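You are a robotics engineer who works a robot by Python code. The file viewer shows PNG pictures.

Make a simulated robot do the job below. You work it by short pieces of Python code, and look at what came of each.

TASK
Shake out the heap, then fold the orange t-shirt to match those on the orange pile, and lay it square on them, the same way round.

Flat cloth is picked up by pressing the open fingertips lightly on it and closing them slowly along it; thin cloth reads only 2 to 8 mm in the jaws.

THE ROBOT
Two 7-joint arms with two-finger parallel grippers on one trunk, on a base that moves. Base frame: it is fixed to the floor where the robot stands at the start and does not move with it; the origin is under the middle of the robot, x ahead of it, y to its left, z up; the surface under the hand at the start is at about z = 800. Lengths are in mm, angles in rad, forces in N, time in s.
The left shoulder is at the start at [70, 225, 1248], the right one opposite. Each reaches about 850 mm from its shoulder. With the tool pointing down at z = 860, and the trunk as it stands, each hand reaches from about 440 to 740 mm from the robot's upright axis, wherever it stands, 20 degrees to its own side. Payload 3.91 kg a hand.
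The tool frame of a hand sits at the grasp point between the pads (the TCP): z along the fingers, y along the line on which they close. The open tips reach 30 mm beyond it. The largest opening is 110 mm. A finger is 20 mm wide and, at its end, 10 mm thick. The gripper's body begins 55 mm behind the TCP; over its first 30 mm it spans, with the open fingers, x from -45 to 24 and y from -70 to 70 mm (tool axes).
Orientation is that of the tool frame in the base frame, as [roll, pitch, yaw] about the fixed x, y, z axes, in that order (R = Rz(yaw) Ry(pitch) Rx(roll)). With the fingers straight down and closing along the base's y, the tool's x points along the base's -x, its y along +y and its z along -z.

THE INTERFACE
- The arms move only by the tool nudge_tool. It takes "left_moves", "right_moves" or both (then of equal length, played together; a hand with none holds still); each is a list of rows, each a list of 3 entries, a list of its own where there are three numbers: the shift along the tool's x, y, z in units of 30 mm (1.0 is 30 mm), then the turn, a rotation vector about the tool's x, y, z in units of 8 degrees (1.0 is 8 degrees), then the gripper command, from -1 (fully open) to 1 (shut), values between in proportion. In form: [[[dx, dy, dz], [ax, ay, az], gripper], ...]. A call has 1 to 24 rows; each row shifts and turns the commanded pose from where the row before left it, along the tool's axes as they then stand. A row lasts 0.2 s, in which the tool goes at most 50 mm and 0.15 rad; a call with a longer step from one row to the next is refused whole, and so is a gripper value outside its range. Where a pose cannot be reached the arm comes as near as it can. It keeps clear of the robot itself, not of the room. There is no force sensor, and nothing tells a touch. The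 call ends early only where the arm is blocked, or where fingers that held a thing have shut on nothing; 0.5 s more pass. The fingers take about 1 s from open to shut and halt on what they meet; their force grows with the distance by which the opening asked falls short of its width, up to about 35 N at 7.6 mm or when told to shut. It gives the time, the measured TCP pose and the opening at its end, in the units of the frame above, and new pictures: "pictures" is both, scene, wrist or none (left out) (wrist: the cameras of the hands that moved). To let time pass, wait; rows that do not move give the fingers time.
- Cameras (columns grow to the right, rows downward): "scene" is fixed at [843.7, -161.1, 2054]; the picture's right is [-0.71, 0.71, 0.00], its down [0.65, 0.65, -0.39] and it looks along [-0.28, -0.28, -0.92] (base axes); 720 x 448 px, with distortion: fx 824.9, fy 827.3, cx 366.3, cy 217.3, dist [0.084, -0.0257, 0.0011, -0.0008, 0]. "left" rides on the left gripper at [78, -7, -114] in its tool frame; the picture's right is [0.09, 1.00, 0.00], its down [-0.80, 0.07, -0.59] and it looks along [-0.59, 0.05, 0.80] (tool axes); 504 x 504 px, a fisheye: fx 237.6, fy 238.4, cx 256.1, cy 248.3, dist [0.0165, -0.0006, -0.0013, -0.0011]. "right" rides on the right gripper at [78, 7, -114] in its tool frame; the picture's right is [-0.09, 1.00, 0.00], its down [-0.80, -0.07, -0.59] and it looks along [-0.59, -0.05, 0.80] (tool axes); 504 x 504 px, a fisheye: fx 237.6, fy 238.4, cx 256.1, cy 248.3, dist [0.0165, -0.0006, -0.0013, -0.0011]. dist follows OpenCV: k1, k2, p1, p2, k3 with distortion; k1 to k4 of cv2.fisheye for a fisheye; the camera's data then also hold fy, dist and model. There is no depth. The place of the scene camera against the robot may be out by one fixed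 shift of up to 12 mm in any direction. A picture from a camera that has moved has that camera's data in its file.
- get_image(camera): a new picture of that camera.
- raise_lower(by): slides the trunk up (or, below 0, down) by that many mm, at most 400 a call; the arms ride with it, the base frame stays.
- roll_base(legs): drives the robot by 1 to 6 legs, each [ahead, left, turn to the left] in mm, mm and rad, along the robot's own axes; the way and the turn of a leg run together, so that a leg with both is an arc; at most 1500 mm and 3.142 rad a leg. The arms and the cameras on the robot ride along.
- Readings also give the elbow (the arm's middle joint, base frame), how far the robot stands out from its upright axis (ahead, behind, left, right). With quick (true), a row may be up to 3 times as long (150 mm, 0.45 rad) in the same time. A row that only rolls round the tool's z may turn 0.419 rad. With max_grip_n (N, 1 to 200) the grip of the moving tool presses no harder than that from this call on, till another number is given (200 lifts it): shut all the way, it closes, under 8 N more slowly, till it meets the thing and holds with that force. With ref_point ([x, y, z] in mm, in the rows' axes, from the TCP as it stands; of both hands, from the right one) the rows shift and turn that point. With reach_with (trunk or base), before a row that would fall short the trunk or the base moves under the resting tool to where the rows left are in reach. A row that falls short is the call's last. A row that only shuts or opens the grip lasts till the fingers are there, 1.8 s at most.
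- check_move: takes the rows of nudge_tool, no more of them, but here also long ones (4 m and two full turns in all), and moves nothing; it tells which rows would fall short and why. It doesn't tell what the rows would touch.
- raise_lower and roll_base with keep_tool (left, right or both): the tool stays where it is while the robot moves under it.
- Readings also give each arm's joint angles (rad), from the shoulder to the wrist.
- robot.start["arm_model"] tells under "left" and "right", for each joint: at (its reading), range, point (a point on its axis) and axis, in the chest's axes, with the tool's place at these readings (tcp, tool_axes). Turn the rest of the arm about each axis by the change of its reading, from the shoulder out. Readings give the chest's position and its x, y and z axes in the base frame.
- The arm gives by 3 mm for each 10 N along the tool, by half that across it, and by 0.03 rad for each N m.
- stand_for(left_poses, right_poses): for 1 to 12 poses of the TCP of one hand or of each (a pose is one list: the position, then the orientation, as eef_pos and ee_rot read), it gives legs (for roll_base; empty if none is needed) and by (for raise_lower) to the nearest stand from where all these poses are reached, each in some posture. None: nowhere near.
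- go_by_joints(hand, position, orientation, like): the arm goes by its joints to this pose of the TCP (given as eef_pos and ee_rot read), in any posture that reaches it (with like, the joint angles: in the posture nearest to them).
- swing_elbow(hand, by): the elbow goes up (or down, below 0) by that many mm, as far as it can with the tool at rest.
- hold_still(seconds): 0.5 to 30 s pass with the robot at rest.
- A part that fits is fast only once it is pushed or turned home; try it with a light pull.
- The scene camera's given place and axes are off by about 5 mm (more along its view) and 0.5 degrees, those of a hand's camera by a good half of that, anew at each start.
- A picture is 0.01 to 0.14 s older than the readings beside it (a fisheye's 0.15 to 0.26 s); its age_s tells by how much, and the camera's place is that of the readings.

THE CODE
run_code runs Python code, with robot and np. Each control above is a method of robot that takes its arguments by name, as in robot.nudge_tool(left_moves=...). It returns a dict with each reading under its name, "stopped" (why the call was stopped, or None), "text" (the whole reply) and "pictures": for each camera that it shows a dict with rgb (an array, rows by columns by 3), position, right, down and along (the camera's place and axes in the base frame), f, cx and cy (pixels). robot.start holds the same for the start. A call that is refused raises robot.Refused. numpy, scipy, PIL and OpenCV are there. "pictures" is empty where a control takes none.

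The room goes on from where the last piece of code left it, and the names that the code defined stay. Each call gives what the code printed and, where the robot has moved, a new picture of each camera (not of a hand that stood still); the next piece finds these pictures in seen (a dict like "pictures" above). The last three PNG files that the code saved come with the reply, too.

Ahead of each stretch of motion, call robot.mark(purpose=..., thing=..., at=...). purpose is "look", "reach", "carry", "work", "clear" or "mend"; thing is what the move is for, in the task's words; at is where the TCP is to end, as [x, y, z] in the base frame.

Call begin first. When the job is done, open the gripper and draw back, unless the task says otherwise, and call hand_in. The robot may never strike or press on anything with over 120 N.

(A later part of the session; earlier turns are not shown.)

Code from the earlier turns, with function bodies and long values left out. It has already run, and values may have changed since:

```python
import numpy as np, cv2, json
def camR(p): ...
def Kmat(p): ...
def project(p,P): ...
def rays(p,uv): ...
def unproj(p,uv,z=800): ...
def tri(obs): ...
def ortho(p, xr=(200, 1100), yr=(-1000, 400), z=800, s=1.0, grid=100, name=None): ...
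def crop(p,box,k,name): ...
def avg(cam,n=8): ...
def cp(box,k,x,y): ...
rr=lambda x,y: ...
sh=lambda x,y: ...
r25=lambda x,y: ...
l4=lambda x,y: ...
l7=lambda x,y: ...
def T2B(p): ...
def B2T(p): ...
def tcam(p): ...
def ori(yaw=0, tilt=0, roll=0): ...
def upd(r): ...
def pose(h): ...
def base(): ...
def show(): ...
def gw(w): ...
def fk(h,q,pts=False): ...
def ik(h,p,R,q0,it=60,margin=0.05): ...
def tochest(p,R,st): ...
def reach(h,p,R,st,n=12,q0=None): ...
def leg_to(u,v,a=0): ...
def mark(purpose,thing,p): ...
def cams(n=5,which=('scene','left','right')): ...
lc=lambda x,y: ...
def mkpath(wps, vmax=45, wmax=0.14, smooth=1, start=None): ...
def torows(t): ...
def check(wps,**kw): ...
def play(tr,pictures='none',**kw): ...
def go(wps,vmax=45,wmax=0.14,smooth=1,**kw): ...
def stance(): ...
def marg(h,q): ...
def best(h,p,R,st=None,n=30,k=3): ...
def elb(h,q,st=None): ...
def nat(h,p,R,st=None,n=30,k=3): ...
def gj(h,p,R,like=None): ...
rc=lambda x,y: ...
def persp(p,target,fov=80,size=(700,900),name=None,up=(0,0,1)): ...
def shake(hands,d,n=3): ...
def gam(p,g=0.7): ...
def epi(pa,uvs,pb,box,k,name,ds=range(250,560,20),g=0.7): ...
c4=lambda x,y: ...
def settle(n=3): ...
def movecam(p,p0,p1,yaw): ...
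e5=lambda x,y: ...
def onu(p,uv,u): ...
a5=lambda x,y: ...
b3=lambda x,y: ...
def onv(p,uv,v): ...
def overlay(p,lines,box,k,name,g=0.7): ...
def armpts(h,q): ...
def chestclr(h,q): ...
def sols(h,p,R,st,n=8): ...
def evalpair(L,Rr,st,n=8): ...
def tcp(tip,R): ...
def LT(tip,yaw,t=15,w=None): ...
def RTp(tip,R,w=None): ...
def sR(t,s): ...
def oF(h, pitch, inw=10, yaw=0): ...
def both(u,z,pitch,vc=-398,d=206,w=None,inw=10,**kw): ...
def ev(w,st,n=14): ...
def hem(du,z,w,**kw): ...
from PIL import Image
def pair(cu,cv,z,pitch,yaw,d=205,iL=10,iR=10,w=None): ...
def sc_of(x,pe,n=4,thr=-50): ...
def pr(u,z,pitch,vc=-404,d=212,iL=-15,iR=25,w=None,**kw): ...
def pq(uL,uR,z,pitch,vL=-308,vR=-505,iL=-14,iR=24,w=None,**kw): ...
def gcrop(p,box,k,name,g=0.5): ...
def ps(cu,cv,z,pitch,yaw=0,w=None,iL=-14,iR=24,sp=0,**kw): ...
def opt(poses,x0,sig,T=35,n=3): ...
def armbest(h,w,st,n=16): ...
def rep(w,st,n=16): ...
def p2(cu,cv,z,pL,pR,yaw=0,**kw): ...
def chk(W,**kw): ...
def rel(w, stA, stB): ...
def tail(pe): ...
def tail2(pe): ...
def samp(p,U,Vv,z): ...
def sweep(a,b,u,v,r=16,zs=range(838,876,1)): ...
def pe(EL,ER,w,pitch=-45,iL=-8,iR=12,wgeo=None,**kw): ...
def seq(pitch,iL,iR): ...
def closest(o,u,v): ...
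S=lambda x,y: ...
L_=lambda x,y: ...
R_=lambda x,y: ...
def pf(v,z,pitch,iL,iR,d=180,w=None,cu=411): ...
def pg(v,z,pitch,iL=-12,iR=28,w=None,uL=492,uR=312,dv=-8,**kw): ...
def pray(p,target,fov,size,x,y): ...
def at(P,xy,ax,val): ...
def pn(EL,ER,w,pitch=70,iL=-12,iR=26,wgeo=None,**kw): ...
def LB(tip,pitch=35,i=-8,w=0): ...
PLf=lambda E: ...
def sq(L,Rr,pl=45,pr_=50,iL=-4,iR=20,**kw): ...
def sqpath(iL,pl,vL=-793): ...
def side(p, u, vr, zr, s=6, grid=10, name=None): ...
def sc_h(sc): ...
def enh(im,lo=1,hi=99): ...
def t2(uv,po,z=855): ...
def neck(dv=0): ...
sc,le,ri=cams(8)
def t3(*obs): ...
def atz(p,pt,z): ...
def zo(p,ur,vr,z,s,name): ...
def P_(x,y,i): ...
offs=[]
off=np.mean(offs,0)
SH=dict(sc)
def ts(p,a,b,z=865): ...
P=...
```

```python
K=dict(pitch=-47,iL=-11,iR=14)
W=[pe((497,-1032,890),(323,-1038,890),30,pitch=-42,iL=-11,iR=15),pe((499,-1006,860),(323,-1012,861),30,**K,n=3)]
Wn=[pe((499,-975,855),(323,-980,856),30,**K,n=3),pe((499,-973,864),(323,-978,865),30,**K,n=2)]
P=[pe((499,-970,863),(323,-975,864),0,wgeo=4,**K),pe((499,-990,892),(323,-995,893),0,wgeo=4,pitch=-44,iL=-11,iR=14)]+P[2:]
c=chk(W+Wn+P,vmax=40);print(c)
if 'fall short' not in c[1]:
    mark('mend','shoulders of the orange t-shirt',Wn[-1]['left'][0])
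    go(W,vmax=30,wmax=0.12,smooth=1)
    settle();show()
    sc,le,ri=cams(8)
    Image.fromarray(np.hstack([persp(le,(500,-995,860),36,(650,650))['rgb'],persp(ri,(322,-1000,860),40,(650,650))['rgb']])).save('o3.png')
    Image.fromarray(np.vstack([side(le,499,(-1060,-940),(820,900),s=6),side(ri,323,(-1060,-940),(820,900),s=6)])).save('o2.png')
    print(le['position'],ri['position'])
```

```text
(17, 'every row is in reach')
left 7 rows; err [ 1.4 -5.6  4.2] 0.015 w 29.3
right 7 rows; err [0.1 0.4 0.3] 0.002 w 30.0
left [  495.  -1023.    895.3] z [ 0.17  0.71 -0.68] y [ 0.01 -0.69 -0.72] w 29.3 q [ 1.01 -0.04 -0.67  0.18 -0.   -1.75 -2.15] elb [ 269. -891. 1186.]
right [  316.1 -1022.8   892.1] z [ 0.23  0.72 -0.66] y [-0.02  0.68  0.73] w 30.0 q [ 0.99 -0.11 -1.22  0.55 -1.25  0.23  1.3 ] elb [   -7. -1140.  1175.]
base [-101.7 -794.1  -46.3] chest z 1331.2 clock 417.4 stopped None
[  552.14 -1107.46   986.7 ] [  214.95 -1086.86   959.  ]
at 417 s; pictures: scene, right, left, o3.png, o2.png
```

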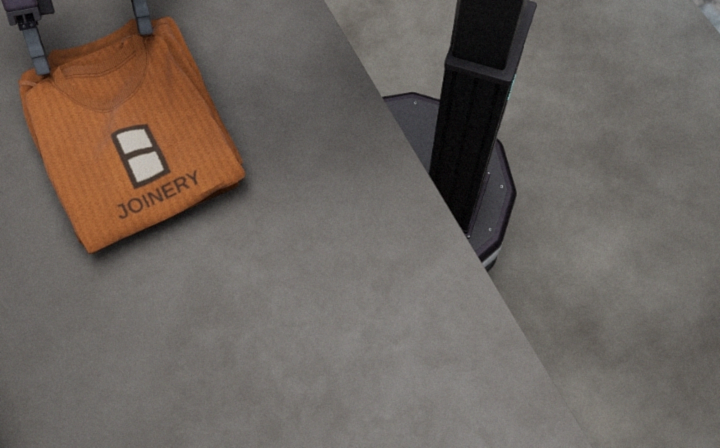

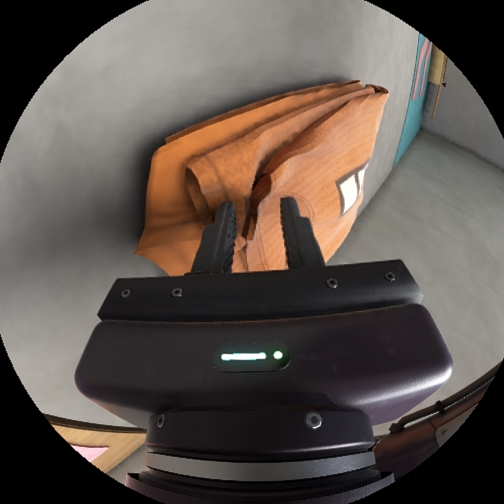

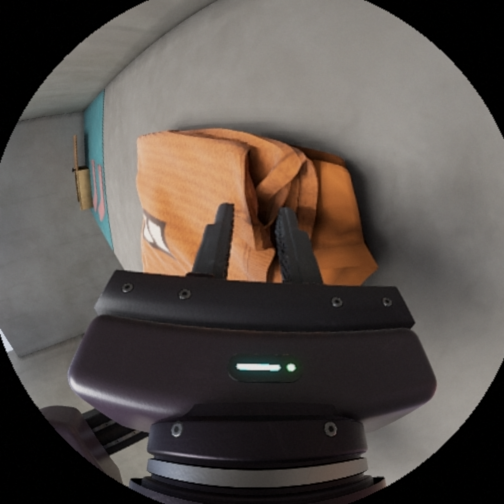

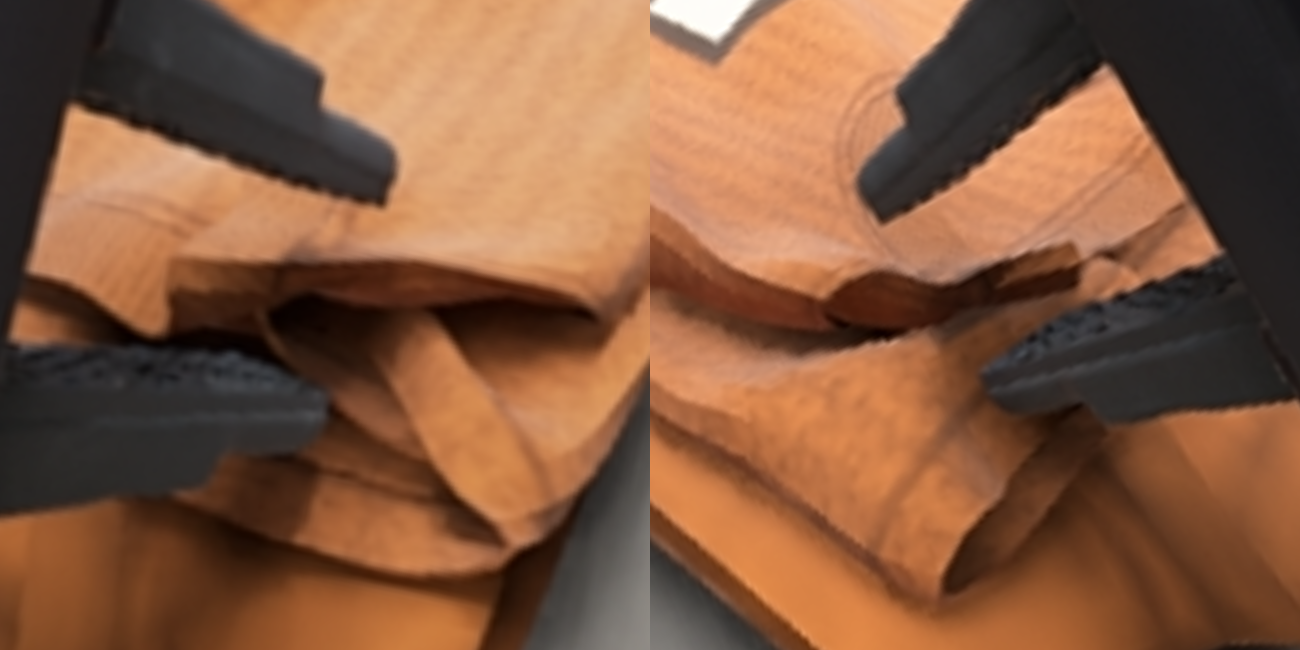

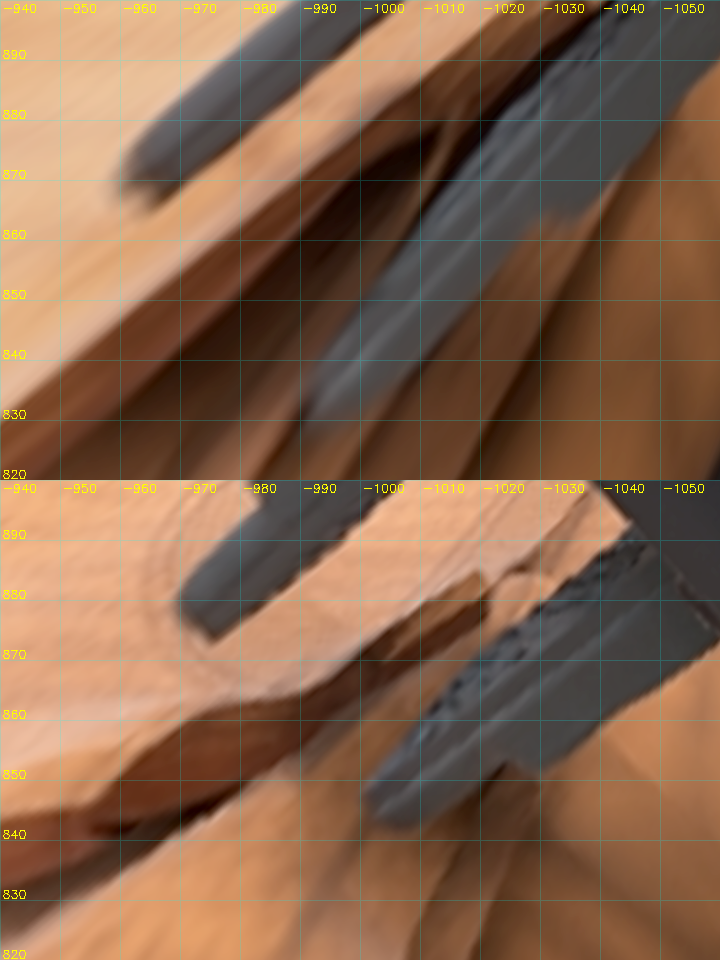

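```python
K=dict(pitch=-43,iL=-11,iR=14)
Wn=[pe((499,-996,858),(323,-1000,855.5),34,**K,n=2),pe((499,-974,857),(323,-980,855),34,**K,n=3),pe((499,-972,865),(323,-978,864),34,**K,n=1)]
EL=(499,-971,866);ER=(323,-977,865)
Wc=[pe(EL,ER,23,wgeo=34,**K),pe(EL,ER,12,wgeo=24,**K),pe(EL,ER,0,wgeo=13,**K),pe(EL,ER,0,wgeo=4,**K),pe(EL,ER,0,wgeo=4,**K),
    pe((499,-984,892),(323,-990,892),0,wgeo=4,pitch=-42,iL=-11,iR=14,n=3)]
c=chk(Wn+Wc,vmax=20,smooth=0);print(c)
if 'fall short' not in c[1]:
    mark('mend','shoulders of the orange t-shirt',Wc[-1]['left'][0])
    go(Wn+Wc,vmax=15,wmax=0.1,smooth=0)
    settle();show()
    sc,le,ri=cams(6)
    Image.fromarray(np.hstack([persp(le,(500,-990,870),42,(650,650))['rgb'],persp(ri,(322,-995,870),46,(650,650))['rgb']])).save('o3.png')
    ortho(sc,(200,620),(-1140,-640),z=850,s=2,grid=50,name='o1.png')
```

```text
(14, 'every row is in reach')
left 14 rows; err [-1.6  3.2  0.9] 0.007 w 3.4
right 14 rows; err [-0.5 -0.1 -0.2] 0.009 w 4.2
left [ 492.1 -999.2  916.1] z [ 0.18  0.66 -0.73] y [ 0.02 -0.74 -0.67] w 3.4 q [ 0.75  0.18 -0.6   0.81 -0.03 -1.98 -2.14] elb [ 285. -812. 1126.]
right [  315.7 -1008.2   914.8] z [ 0.22  0.66 -0.72] y [-0.02  0.74  0.68] w 4.2 q [ 0.95 -0.03 -1.16  0.83 -1.25  0.04  1.45] elb [  -28. -1156.  1164.]
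base [-101.7 -794.1  -46.3] chest z 1331.2 clock 421.1 stopped None
at 421 s; pictures: scene, right, left, o3.png, o1.png
```

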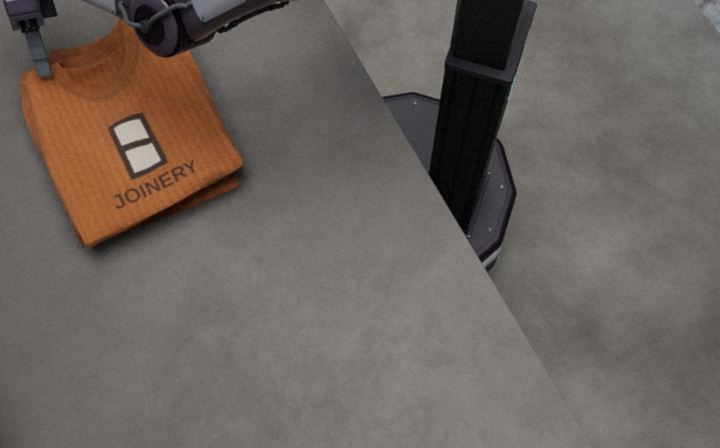

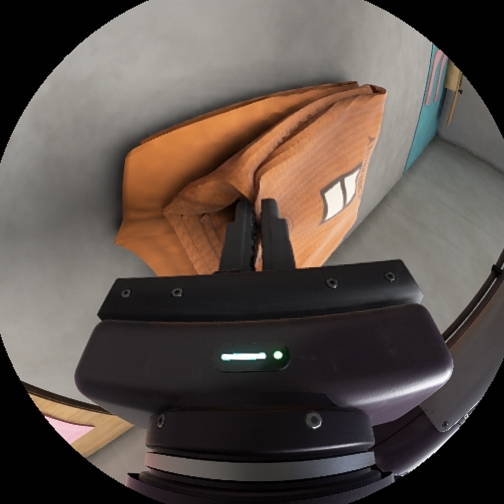

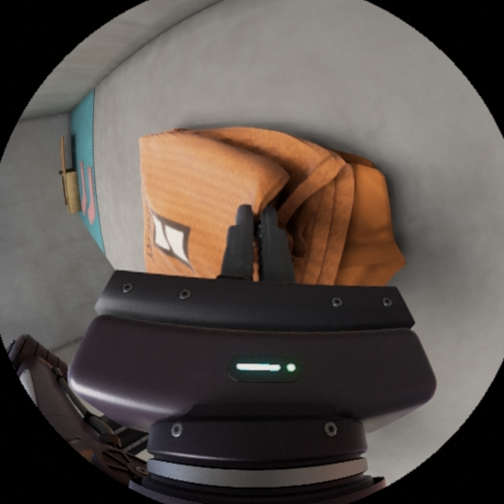

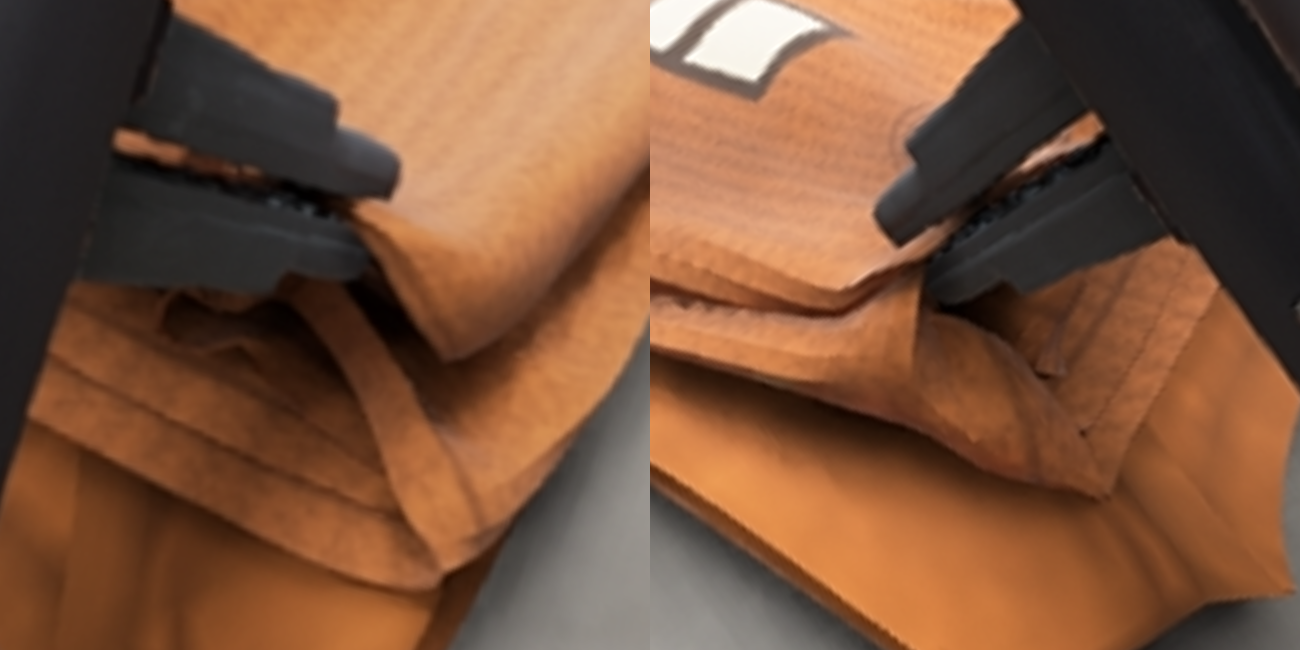

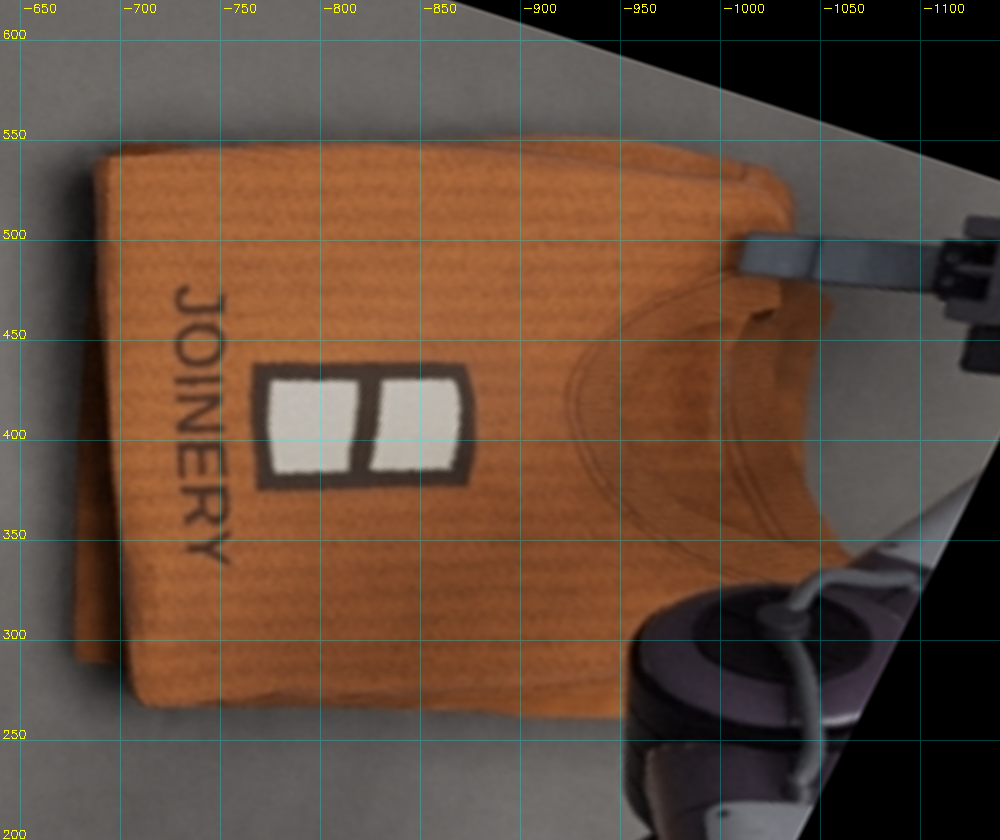

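```python
sc,le,ri=cams(10)
def gam(im,g=0.7): return (255*(im/255.)**g).astype(np.uint8)
Image.fromarray(gam(persp(ri,(315,-990,868),44,(1100,850))['rgb'])).save('o1.png')
Image.fromarray(gam(persp(le,(500,-985,868),40,(1100,850))['rgb'])).save('o2.png')
Image.fromarray(gam(persp(ri,(300,-900,850),75,(1100,700))['rgb'])).save('o3.png')
print(le['position'],ri['position'])
```

```text
[  548.99 -1077.33  1013.2 ] [  214.68 -1066.61   986.6 ]
at 421 s; pictures: o1.png, o2.png, o3.png
```

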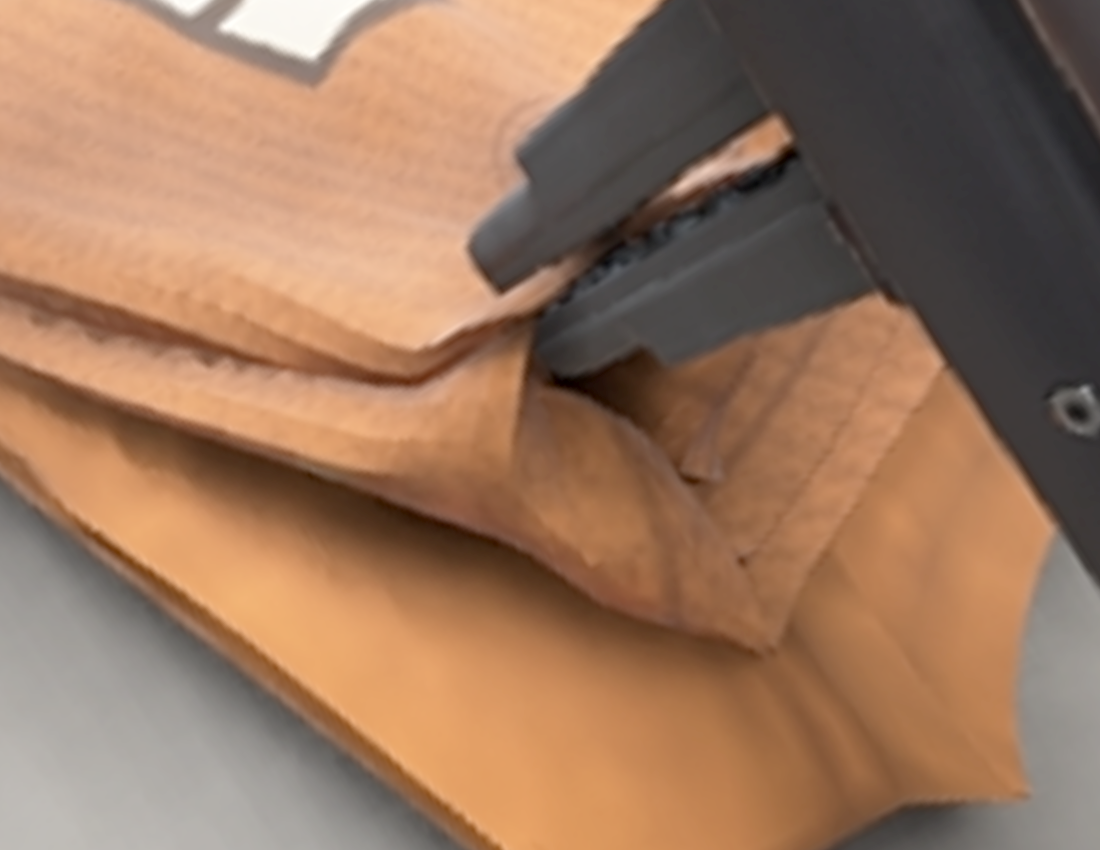

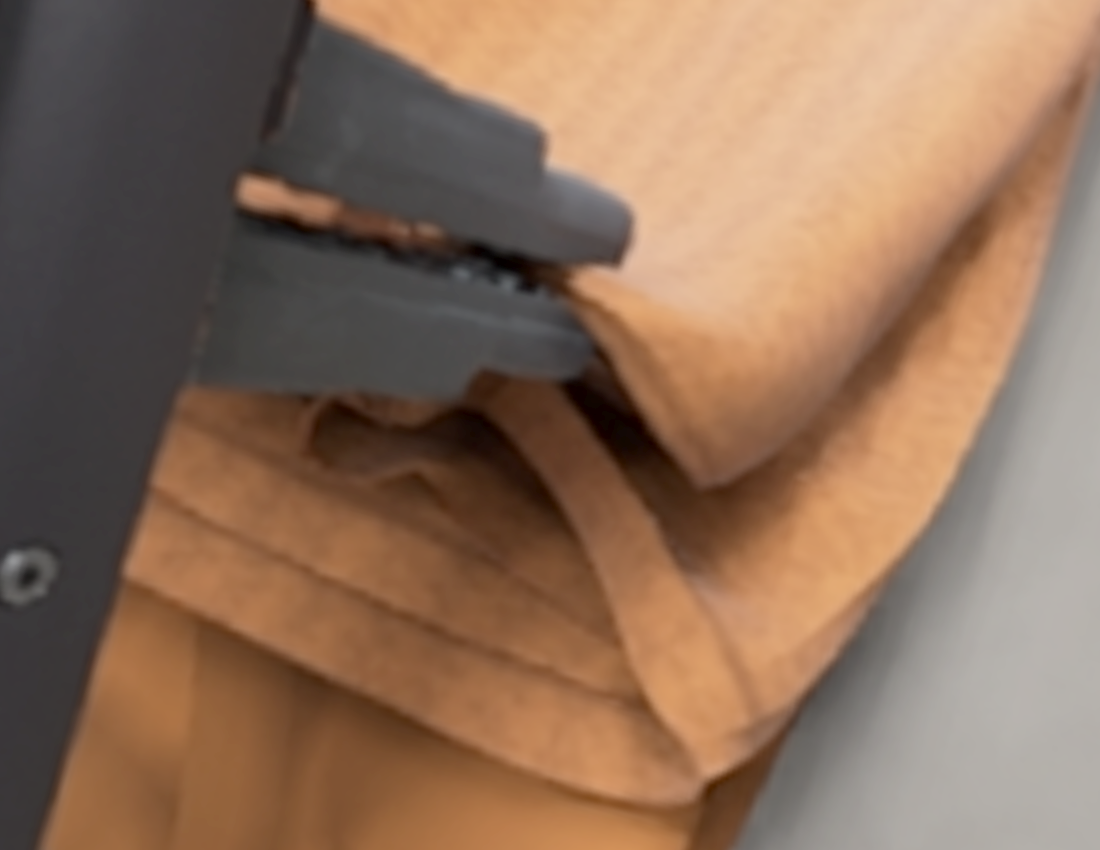

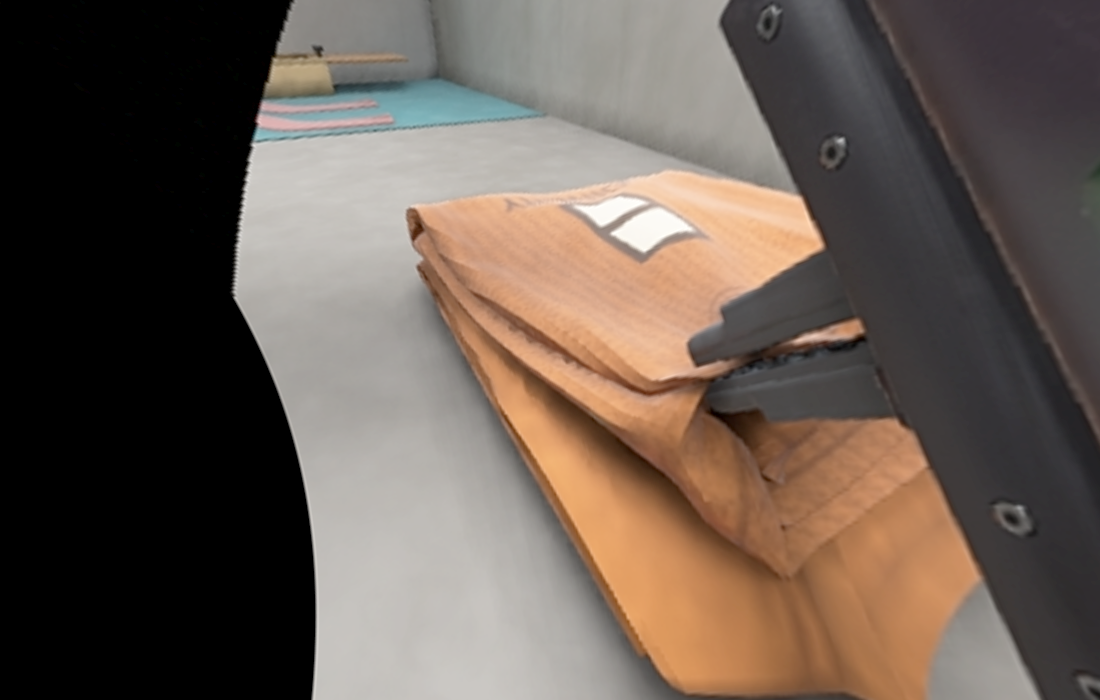

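```python
W4=[pe((499,-1000,890),(322,-1000,884),0,wgeo=4,pitch=-41,iL=-11,iR=14,n=2),pe((499,-1012,884),(319,-1008,868),0,wgeo=4,pitch=-40,iL=-11,iR=14,n=3)]
c=chk(W4,vmax=20);print(c)
if 'fall short' not in c[1]:
    mark('mend','shoulders of the orange t-shirt',W4[-1]['left'][0])
    go(W4,vmax=9,smooth=1)
    settle();show()
    sc,le,ri=cams(8)
    Image.fromarray(gam(persp(ri,(310,-990,858),56,(1000,750))['rgb'])).save('o2.png')
    Image.fromarray(gam(persp(le,(505,-1005,862),46,(1000,750))['rgb'])).save('o3.png')
    ortho(sc,(200,620),(-1140,-640),z=850,s=2,grid=50,name='o1.png')
```

```text
(5, 'every row is in reach')
left 6 rows; err [ 0.1 -0.2  0.5] 0.004 w 3.4
right 6 rows; err [-0.  -0.3  0.9] 0.007 w 4.2
left [  493.7 -1029.7   908.3] z [ 0.18  0.63 -0.75] y [ 0.02 -0.77 -0.64] w 3.4 q [ 0.85  0.09 -0.6   0.61 -0.02 -1.88 -2.12] elb [ 280. -846. 1146.]
right [  312.1 -1025.6   892.5] z [ 0.23  0.62 -0.75] y [-0.01  0.77  0.64] w 4.2 q [ 0.95 -0.03 -1.2   0.78 -1.22  0.04  1.39] elb [  -28. -1156.  1163.]
base [-101.7 -794.1  -46.3] chest z 1331.2 clock 423.0 stopped None
at 423 s; pictures: scene, right, left, o2.png, o3.png, o1.png
```

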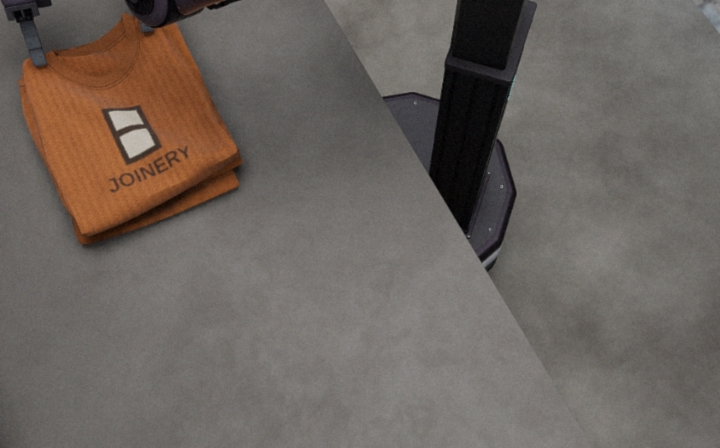

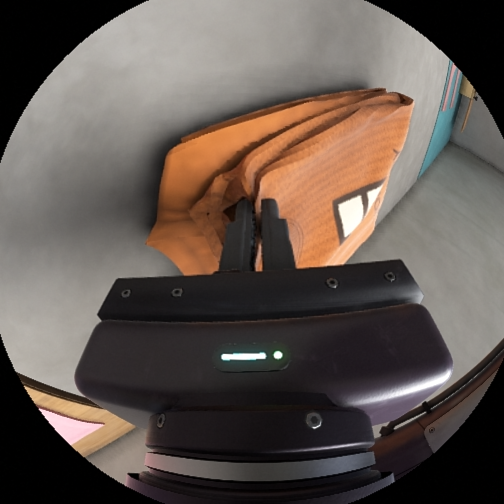

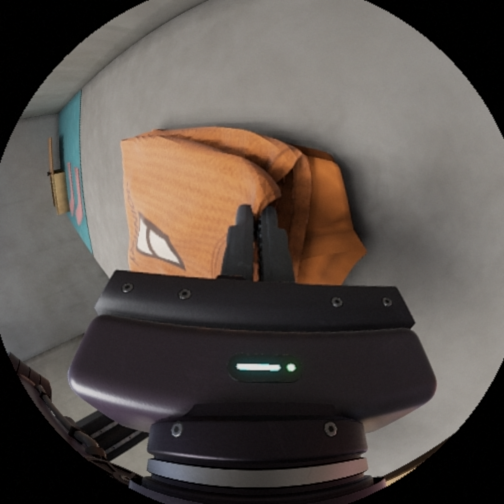

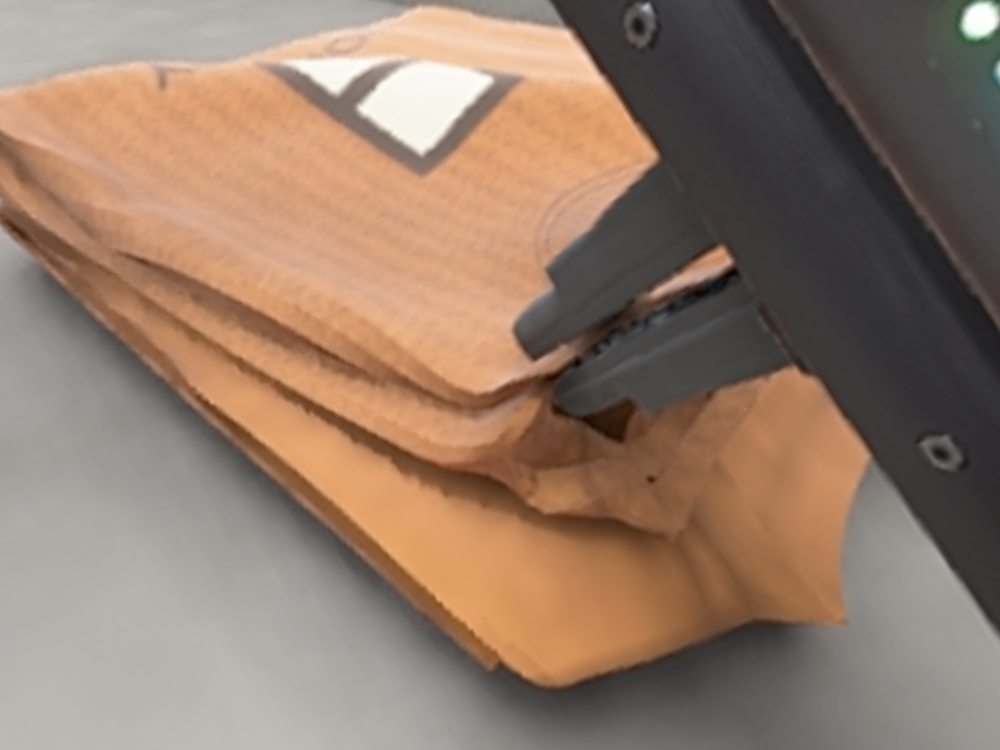

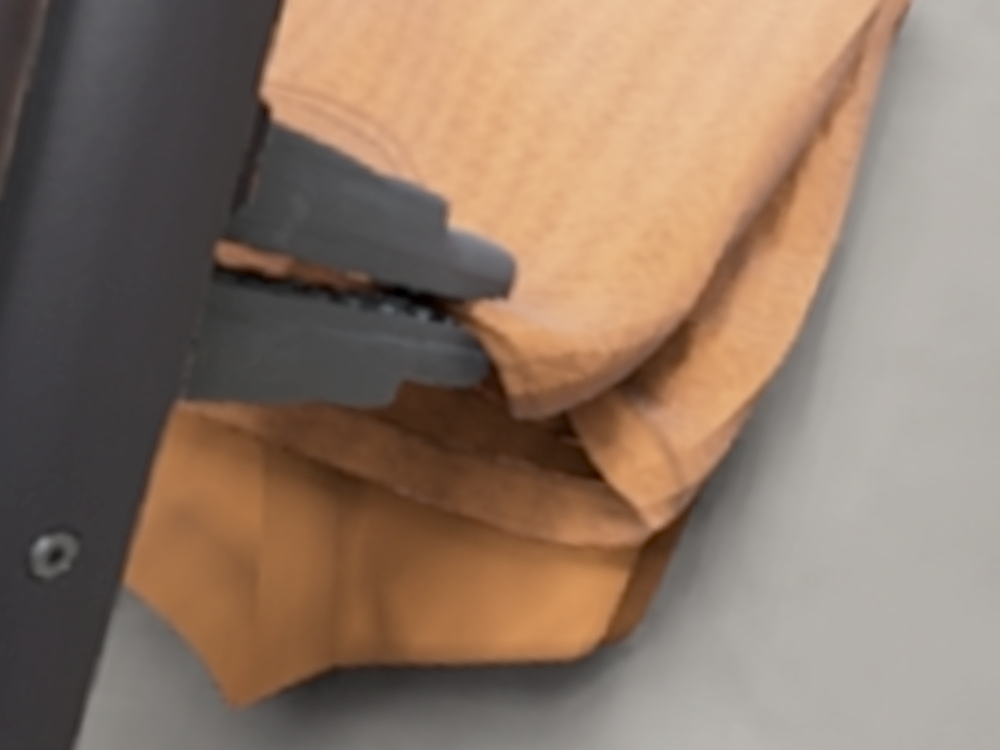

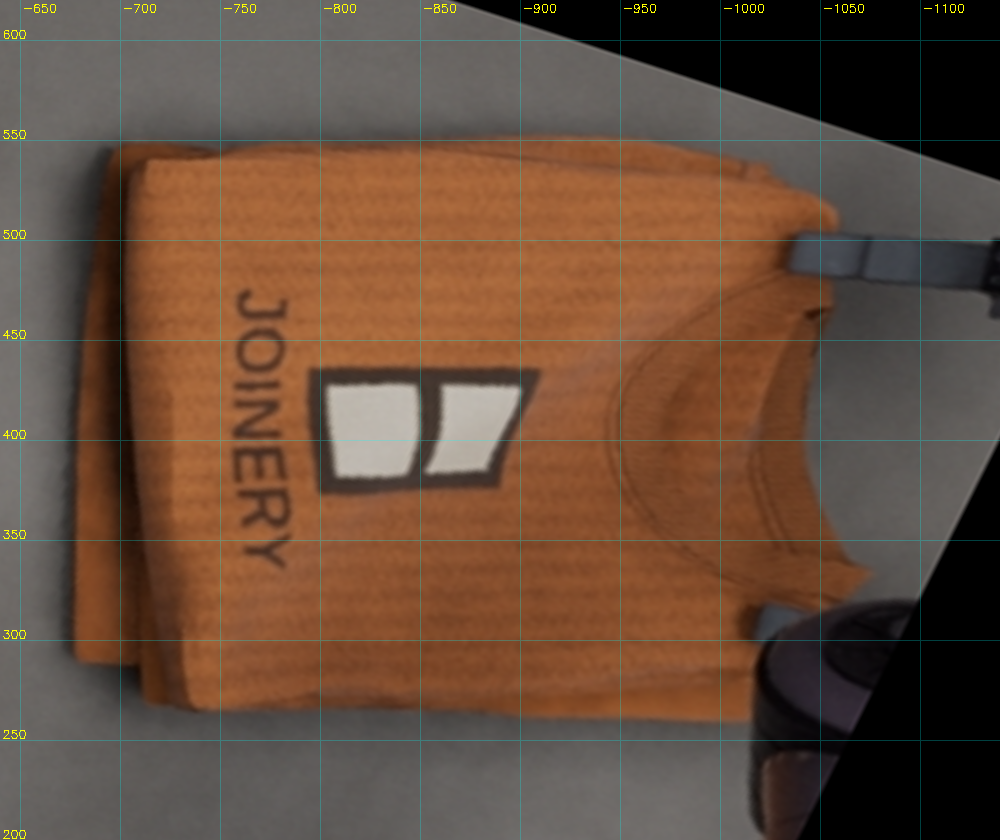

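```python
Image.fromarray(gam(zo(ri,(240,400),(-1100,-860),843,4.5,None))).save('o1.png')
Image.fromarray(gam(zo(le,(440,580),(-1100,-860),846,4.5,None))).save('o2.png')
print(ri['position'],le['position'])
```

```text
[  210.64 -1080.45   966.7 ] [  550.48 -1103.16  1009.1 ]
at 423 s; pictures: o1.png, o2.png
```

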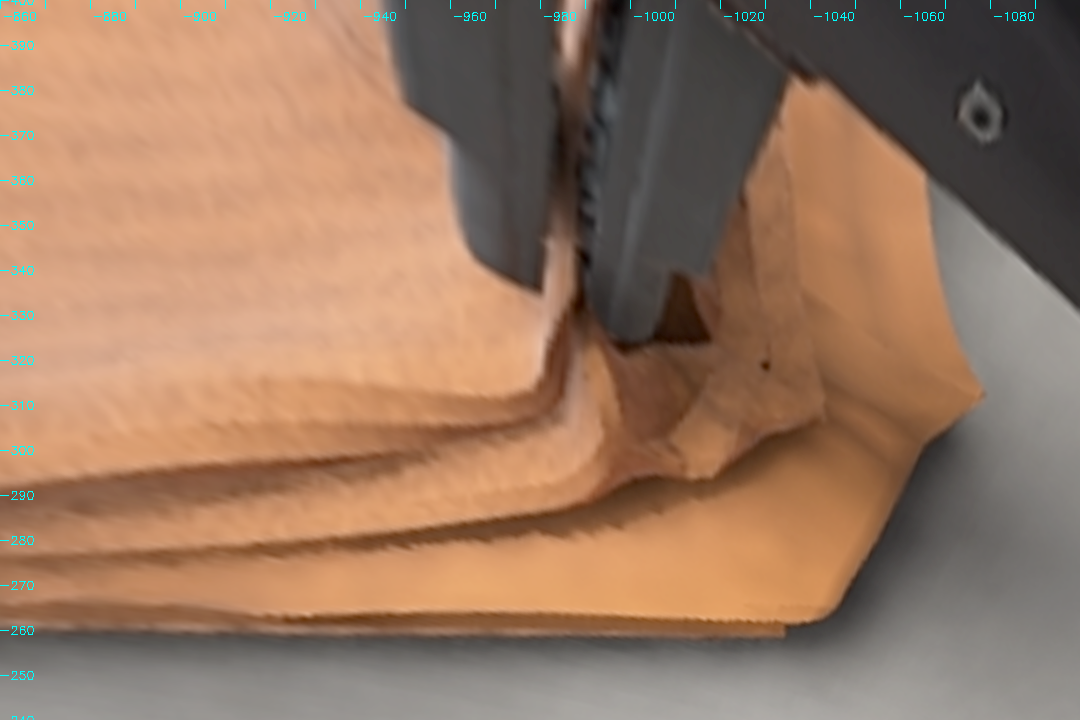

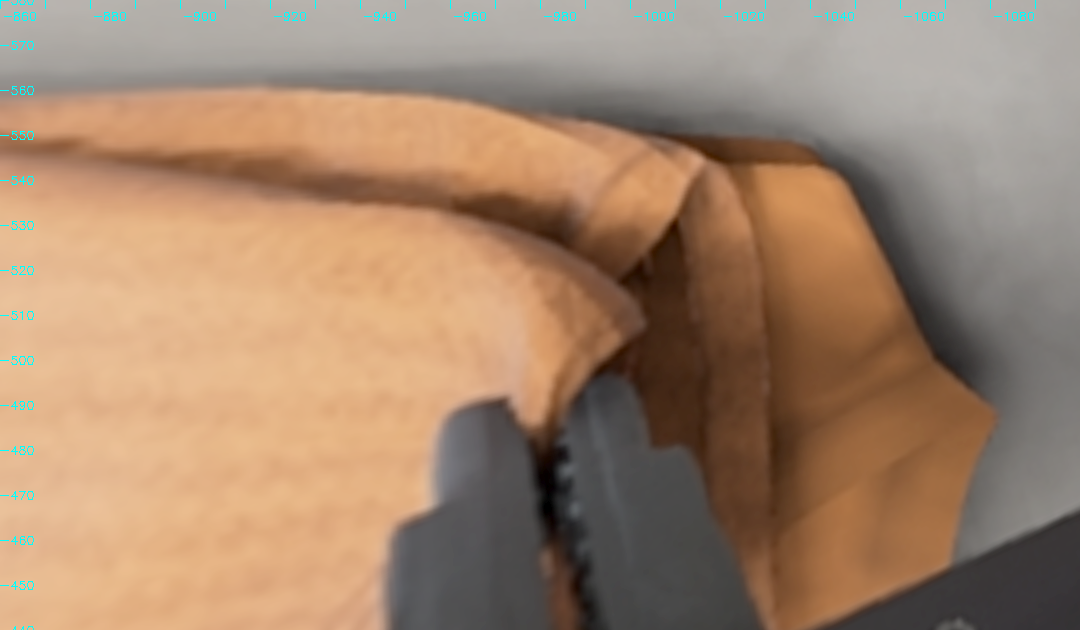

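```python
K=dict(pitch=-39,iL=-11,iR=14)
W5=[pe((503,-1020,883),(312,-1010,868),0,wgeo=4,**K,n=2),pe((500,-1025,872),(308,-1012,864),0,wgeo=4,**K,n=2)]
X=[pe((500,-1025,872),(308,-1012,865),28,wgeo=10,**K,n=2),pe((500,-1026,872),(308,-1013,865),28,wgeo=14,**K,n=1),pe((499,-1054,886),(308,-1044,882),30,wgeo=14,pitch=-32,iL=-12,iR=16,n=3),
   pe((487,-1075,955),(310,-1072,955),50,wgeo=14,pitch=-20,iL=-13,iR=20,n=3)]
c=chk(W5+X,vmax=25);print(c)
if 'fall short' not in c[1]:
    mark('mend','shoulders of the orange t-shirt',W5[-1]['left'][0])
    go(W5,vmax=9,smooth=0)
    mark('clear','folded orange t-shirt',X[-1]['left'][0])
    go(X,vmax=25,smooth=1)
    settle();show()
    sc,le,ri=cams(8)
    ortho(sc,(200,620),(-1140,-640),z=850,s=2,grid=50,name='o1.png')
    Image.fromarray(gam(persp(ri,(330,-960,850),60,(1000,750))['rgb'],0.85)).save('o2.png')
    Image.fromarray(gam(persp(le,(490,-960,850),55,(1000,750))['rgb'],0.85)).save('o3.png')
```

```text
(14, 'every row is in reach')
left 4 rows; err [ 0.8 -1.3 -1.2] 0.004 w 3.0
right 4 rows; err [-0.3 -0.5 -0.1] 0.007 w 4.2
left 10 rows; err [-1.1  1.8  1.7] 0.005 w 50.2
right 10 rows; err [-0.1 -0.3 -0.3] 0.003 w 50.2
left [  479.2 -1076.8   986.6] z [ 0.22  0.33 -0.92] y [ 0.02 -0.94 -0.34] w 50.2 q [ 0.72  0.13 -0.41  1.11 -0.03 -1.94 -2.11] elb [ 274. -817. 1119.]
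right [  299.7 -1075.6   983.6] z [ 0.33  0.33 -0.88] y [-0.02  0.94  0.34] w 50.2 q [ 1.02  0.2  -1.14  1.34 -1.29 -0.31  1.68] elb [  -71. -1211.  1182.]
base [-101.7 -794.1  -46.3] chest z 1331.2 clock 427.1 stopped None
at 427 s; pictures: scene, right, left, o1.png, o2.png, o3.png
```

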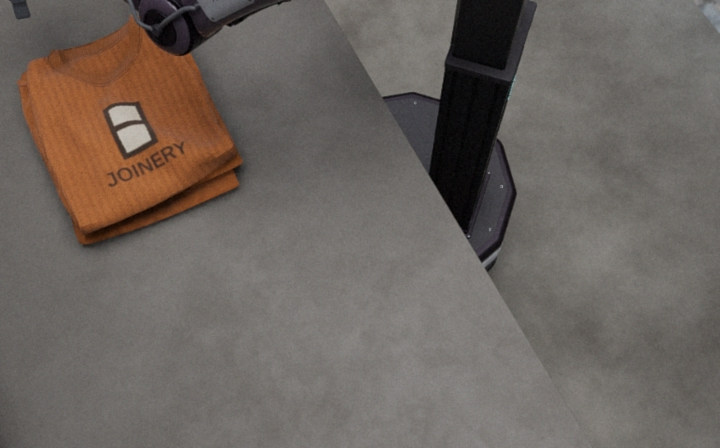

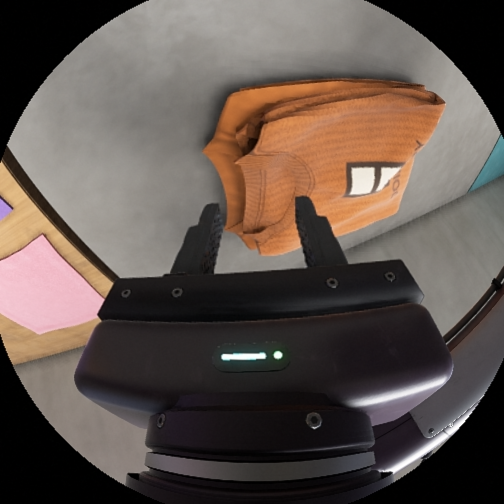

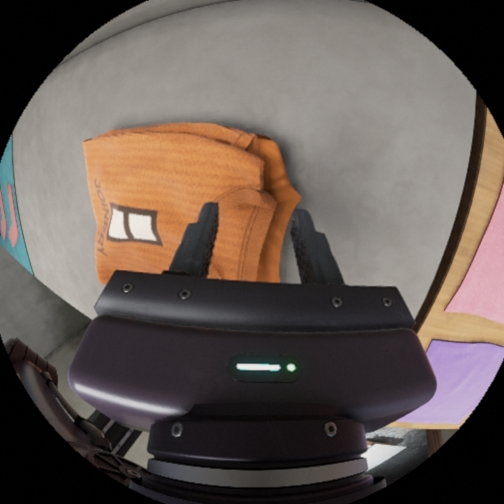

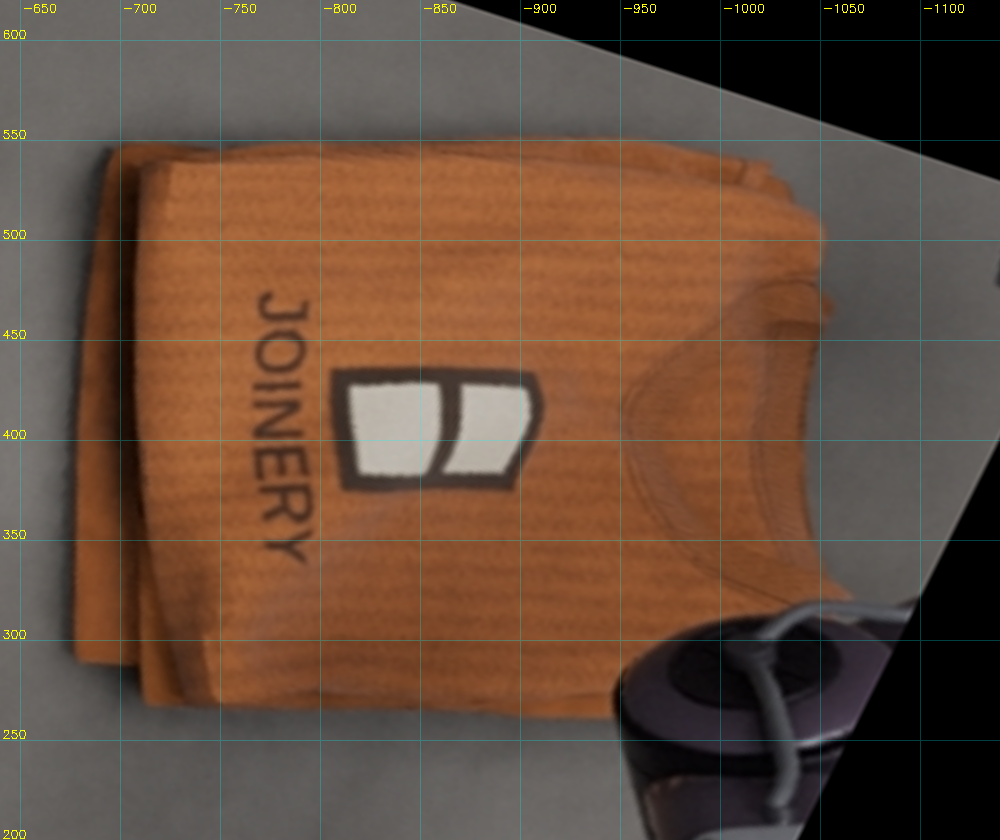

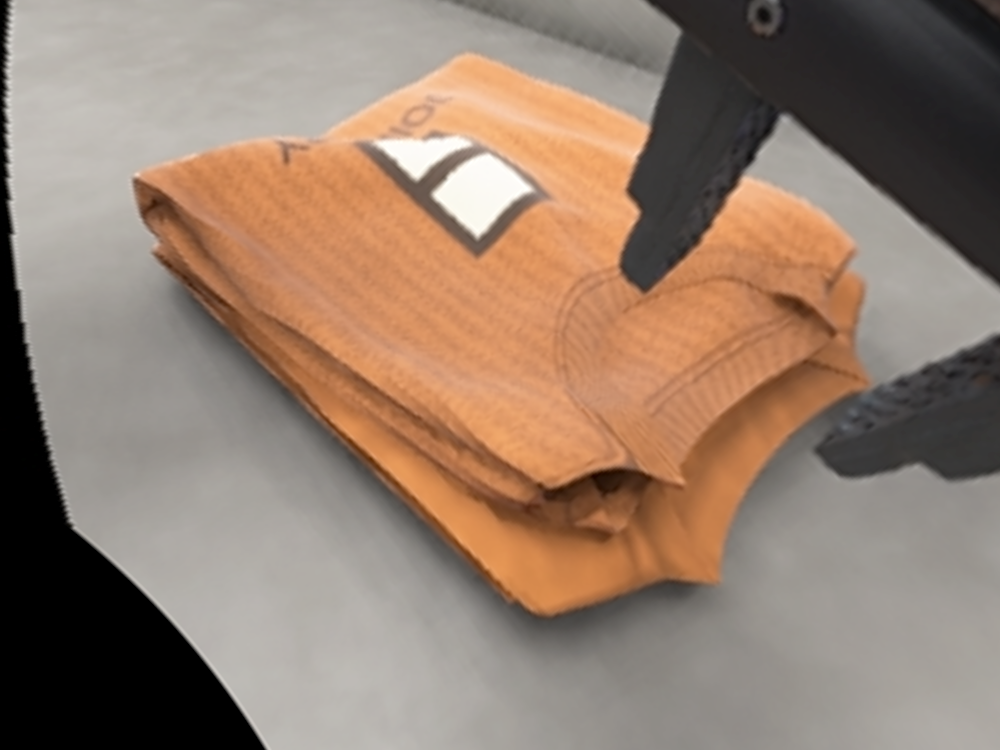

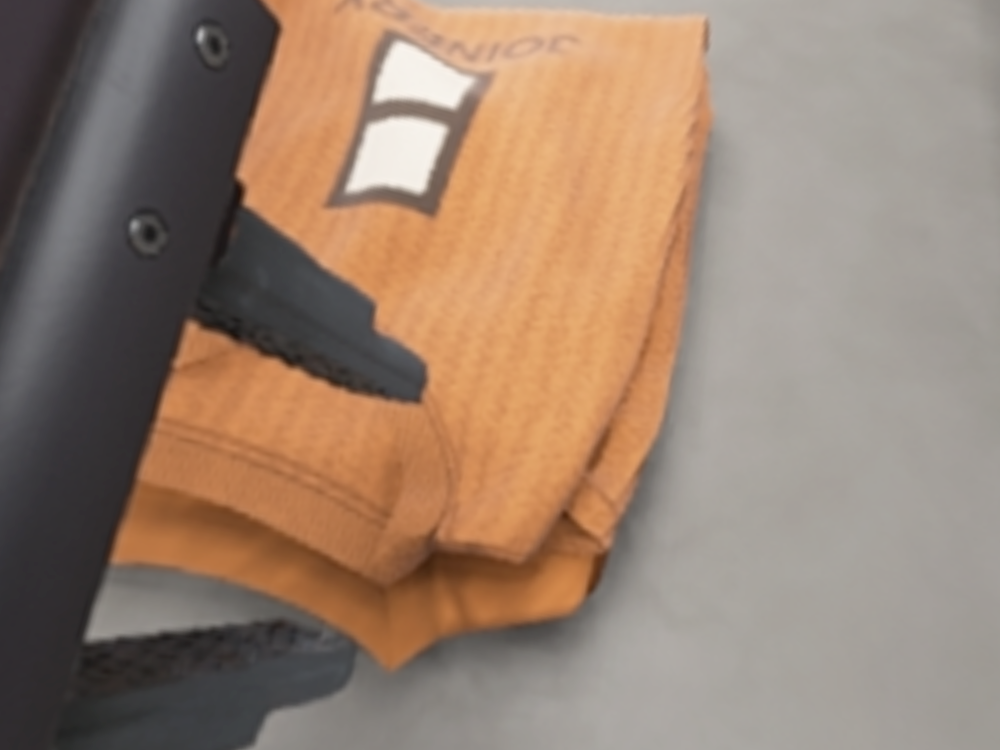

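```python
SH=dict(sc);SH['position']=np.array(sc['position'])+off
us=range(300,541,30);vs=range(-745,-1030,-35)
for u in us:
    row=[]
    for v in vs:
        best=max([sweep(p,SH,u,v,r=14,zs=range(846,896)) for p in(le,ri)],key=lambda t:t[1])
        row.append(f"{best[0]}{'' if best[1]>0.6 else '?'}".ljust(5))
    print(u,*row)
Image.fromarray(np.hstack([zo(ri,(240,580),(-1100,-680),862,2,None)])).save('o1.png')
Image.fromarray(np.hstack([zo(le,(240,580),(-1100,-680),862,2,None)])).save('o2.png')
Image.fromarray(zo(SH,(240,580),(-1100,-660),862,2.4,None)).save('o3.png')
```

```text
300 879?  876?  855   894?  892   860?  847?  864?  856? 
330 879   862?  853   853   853   853   856?  863?  885? 
360 877   878   863?  857   852   852   854   849?  868? 
390 859?  894?  878   861?  857?  852?  868?  846?  861? 
420 858   894   876?  877   868   860?  853?  846?  860? 
450 865?  881?  871   872   864   857   895?  895?  846? 
480 870   873   873   871   866   862   864   860?  856? 
510 862   863   862   863   864   869   868   868   866? 
540 868   864   867   864   851   854   854   867   865?
at 427 s; pictures: o1.png, o2.png, o3.png
```

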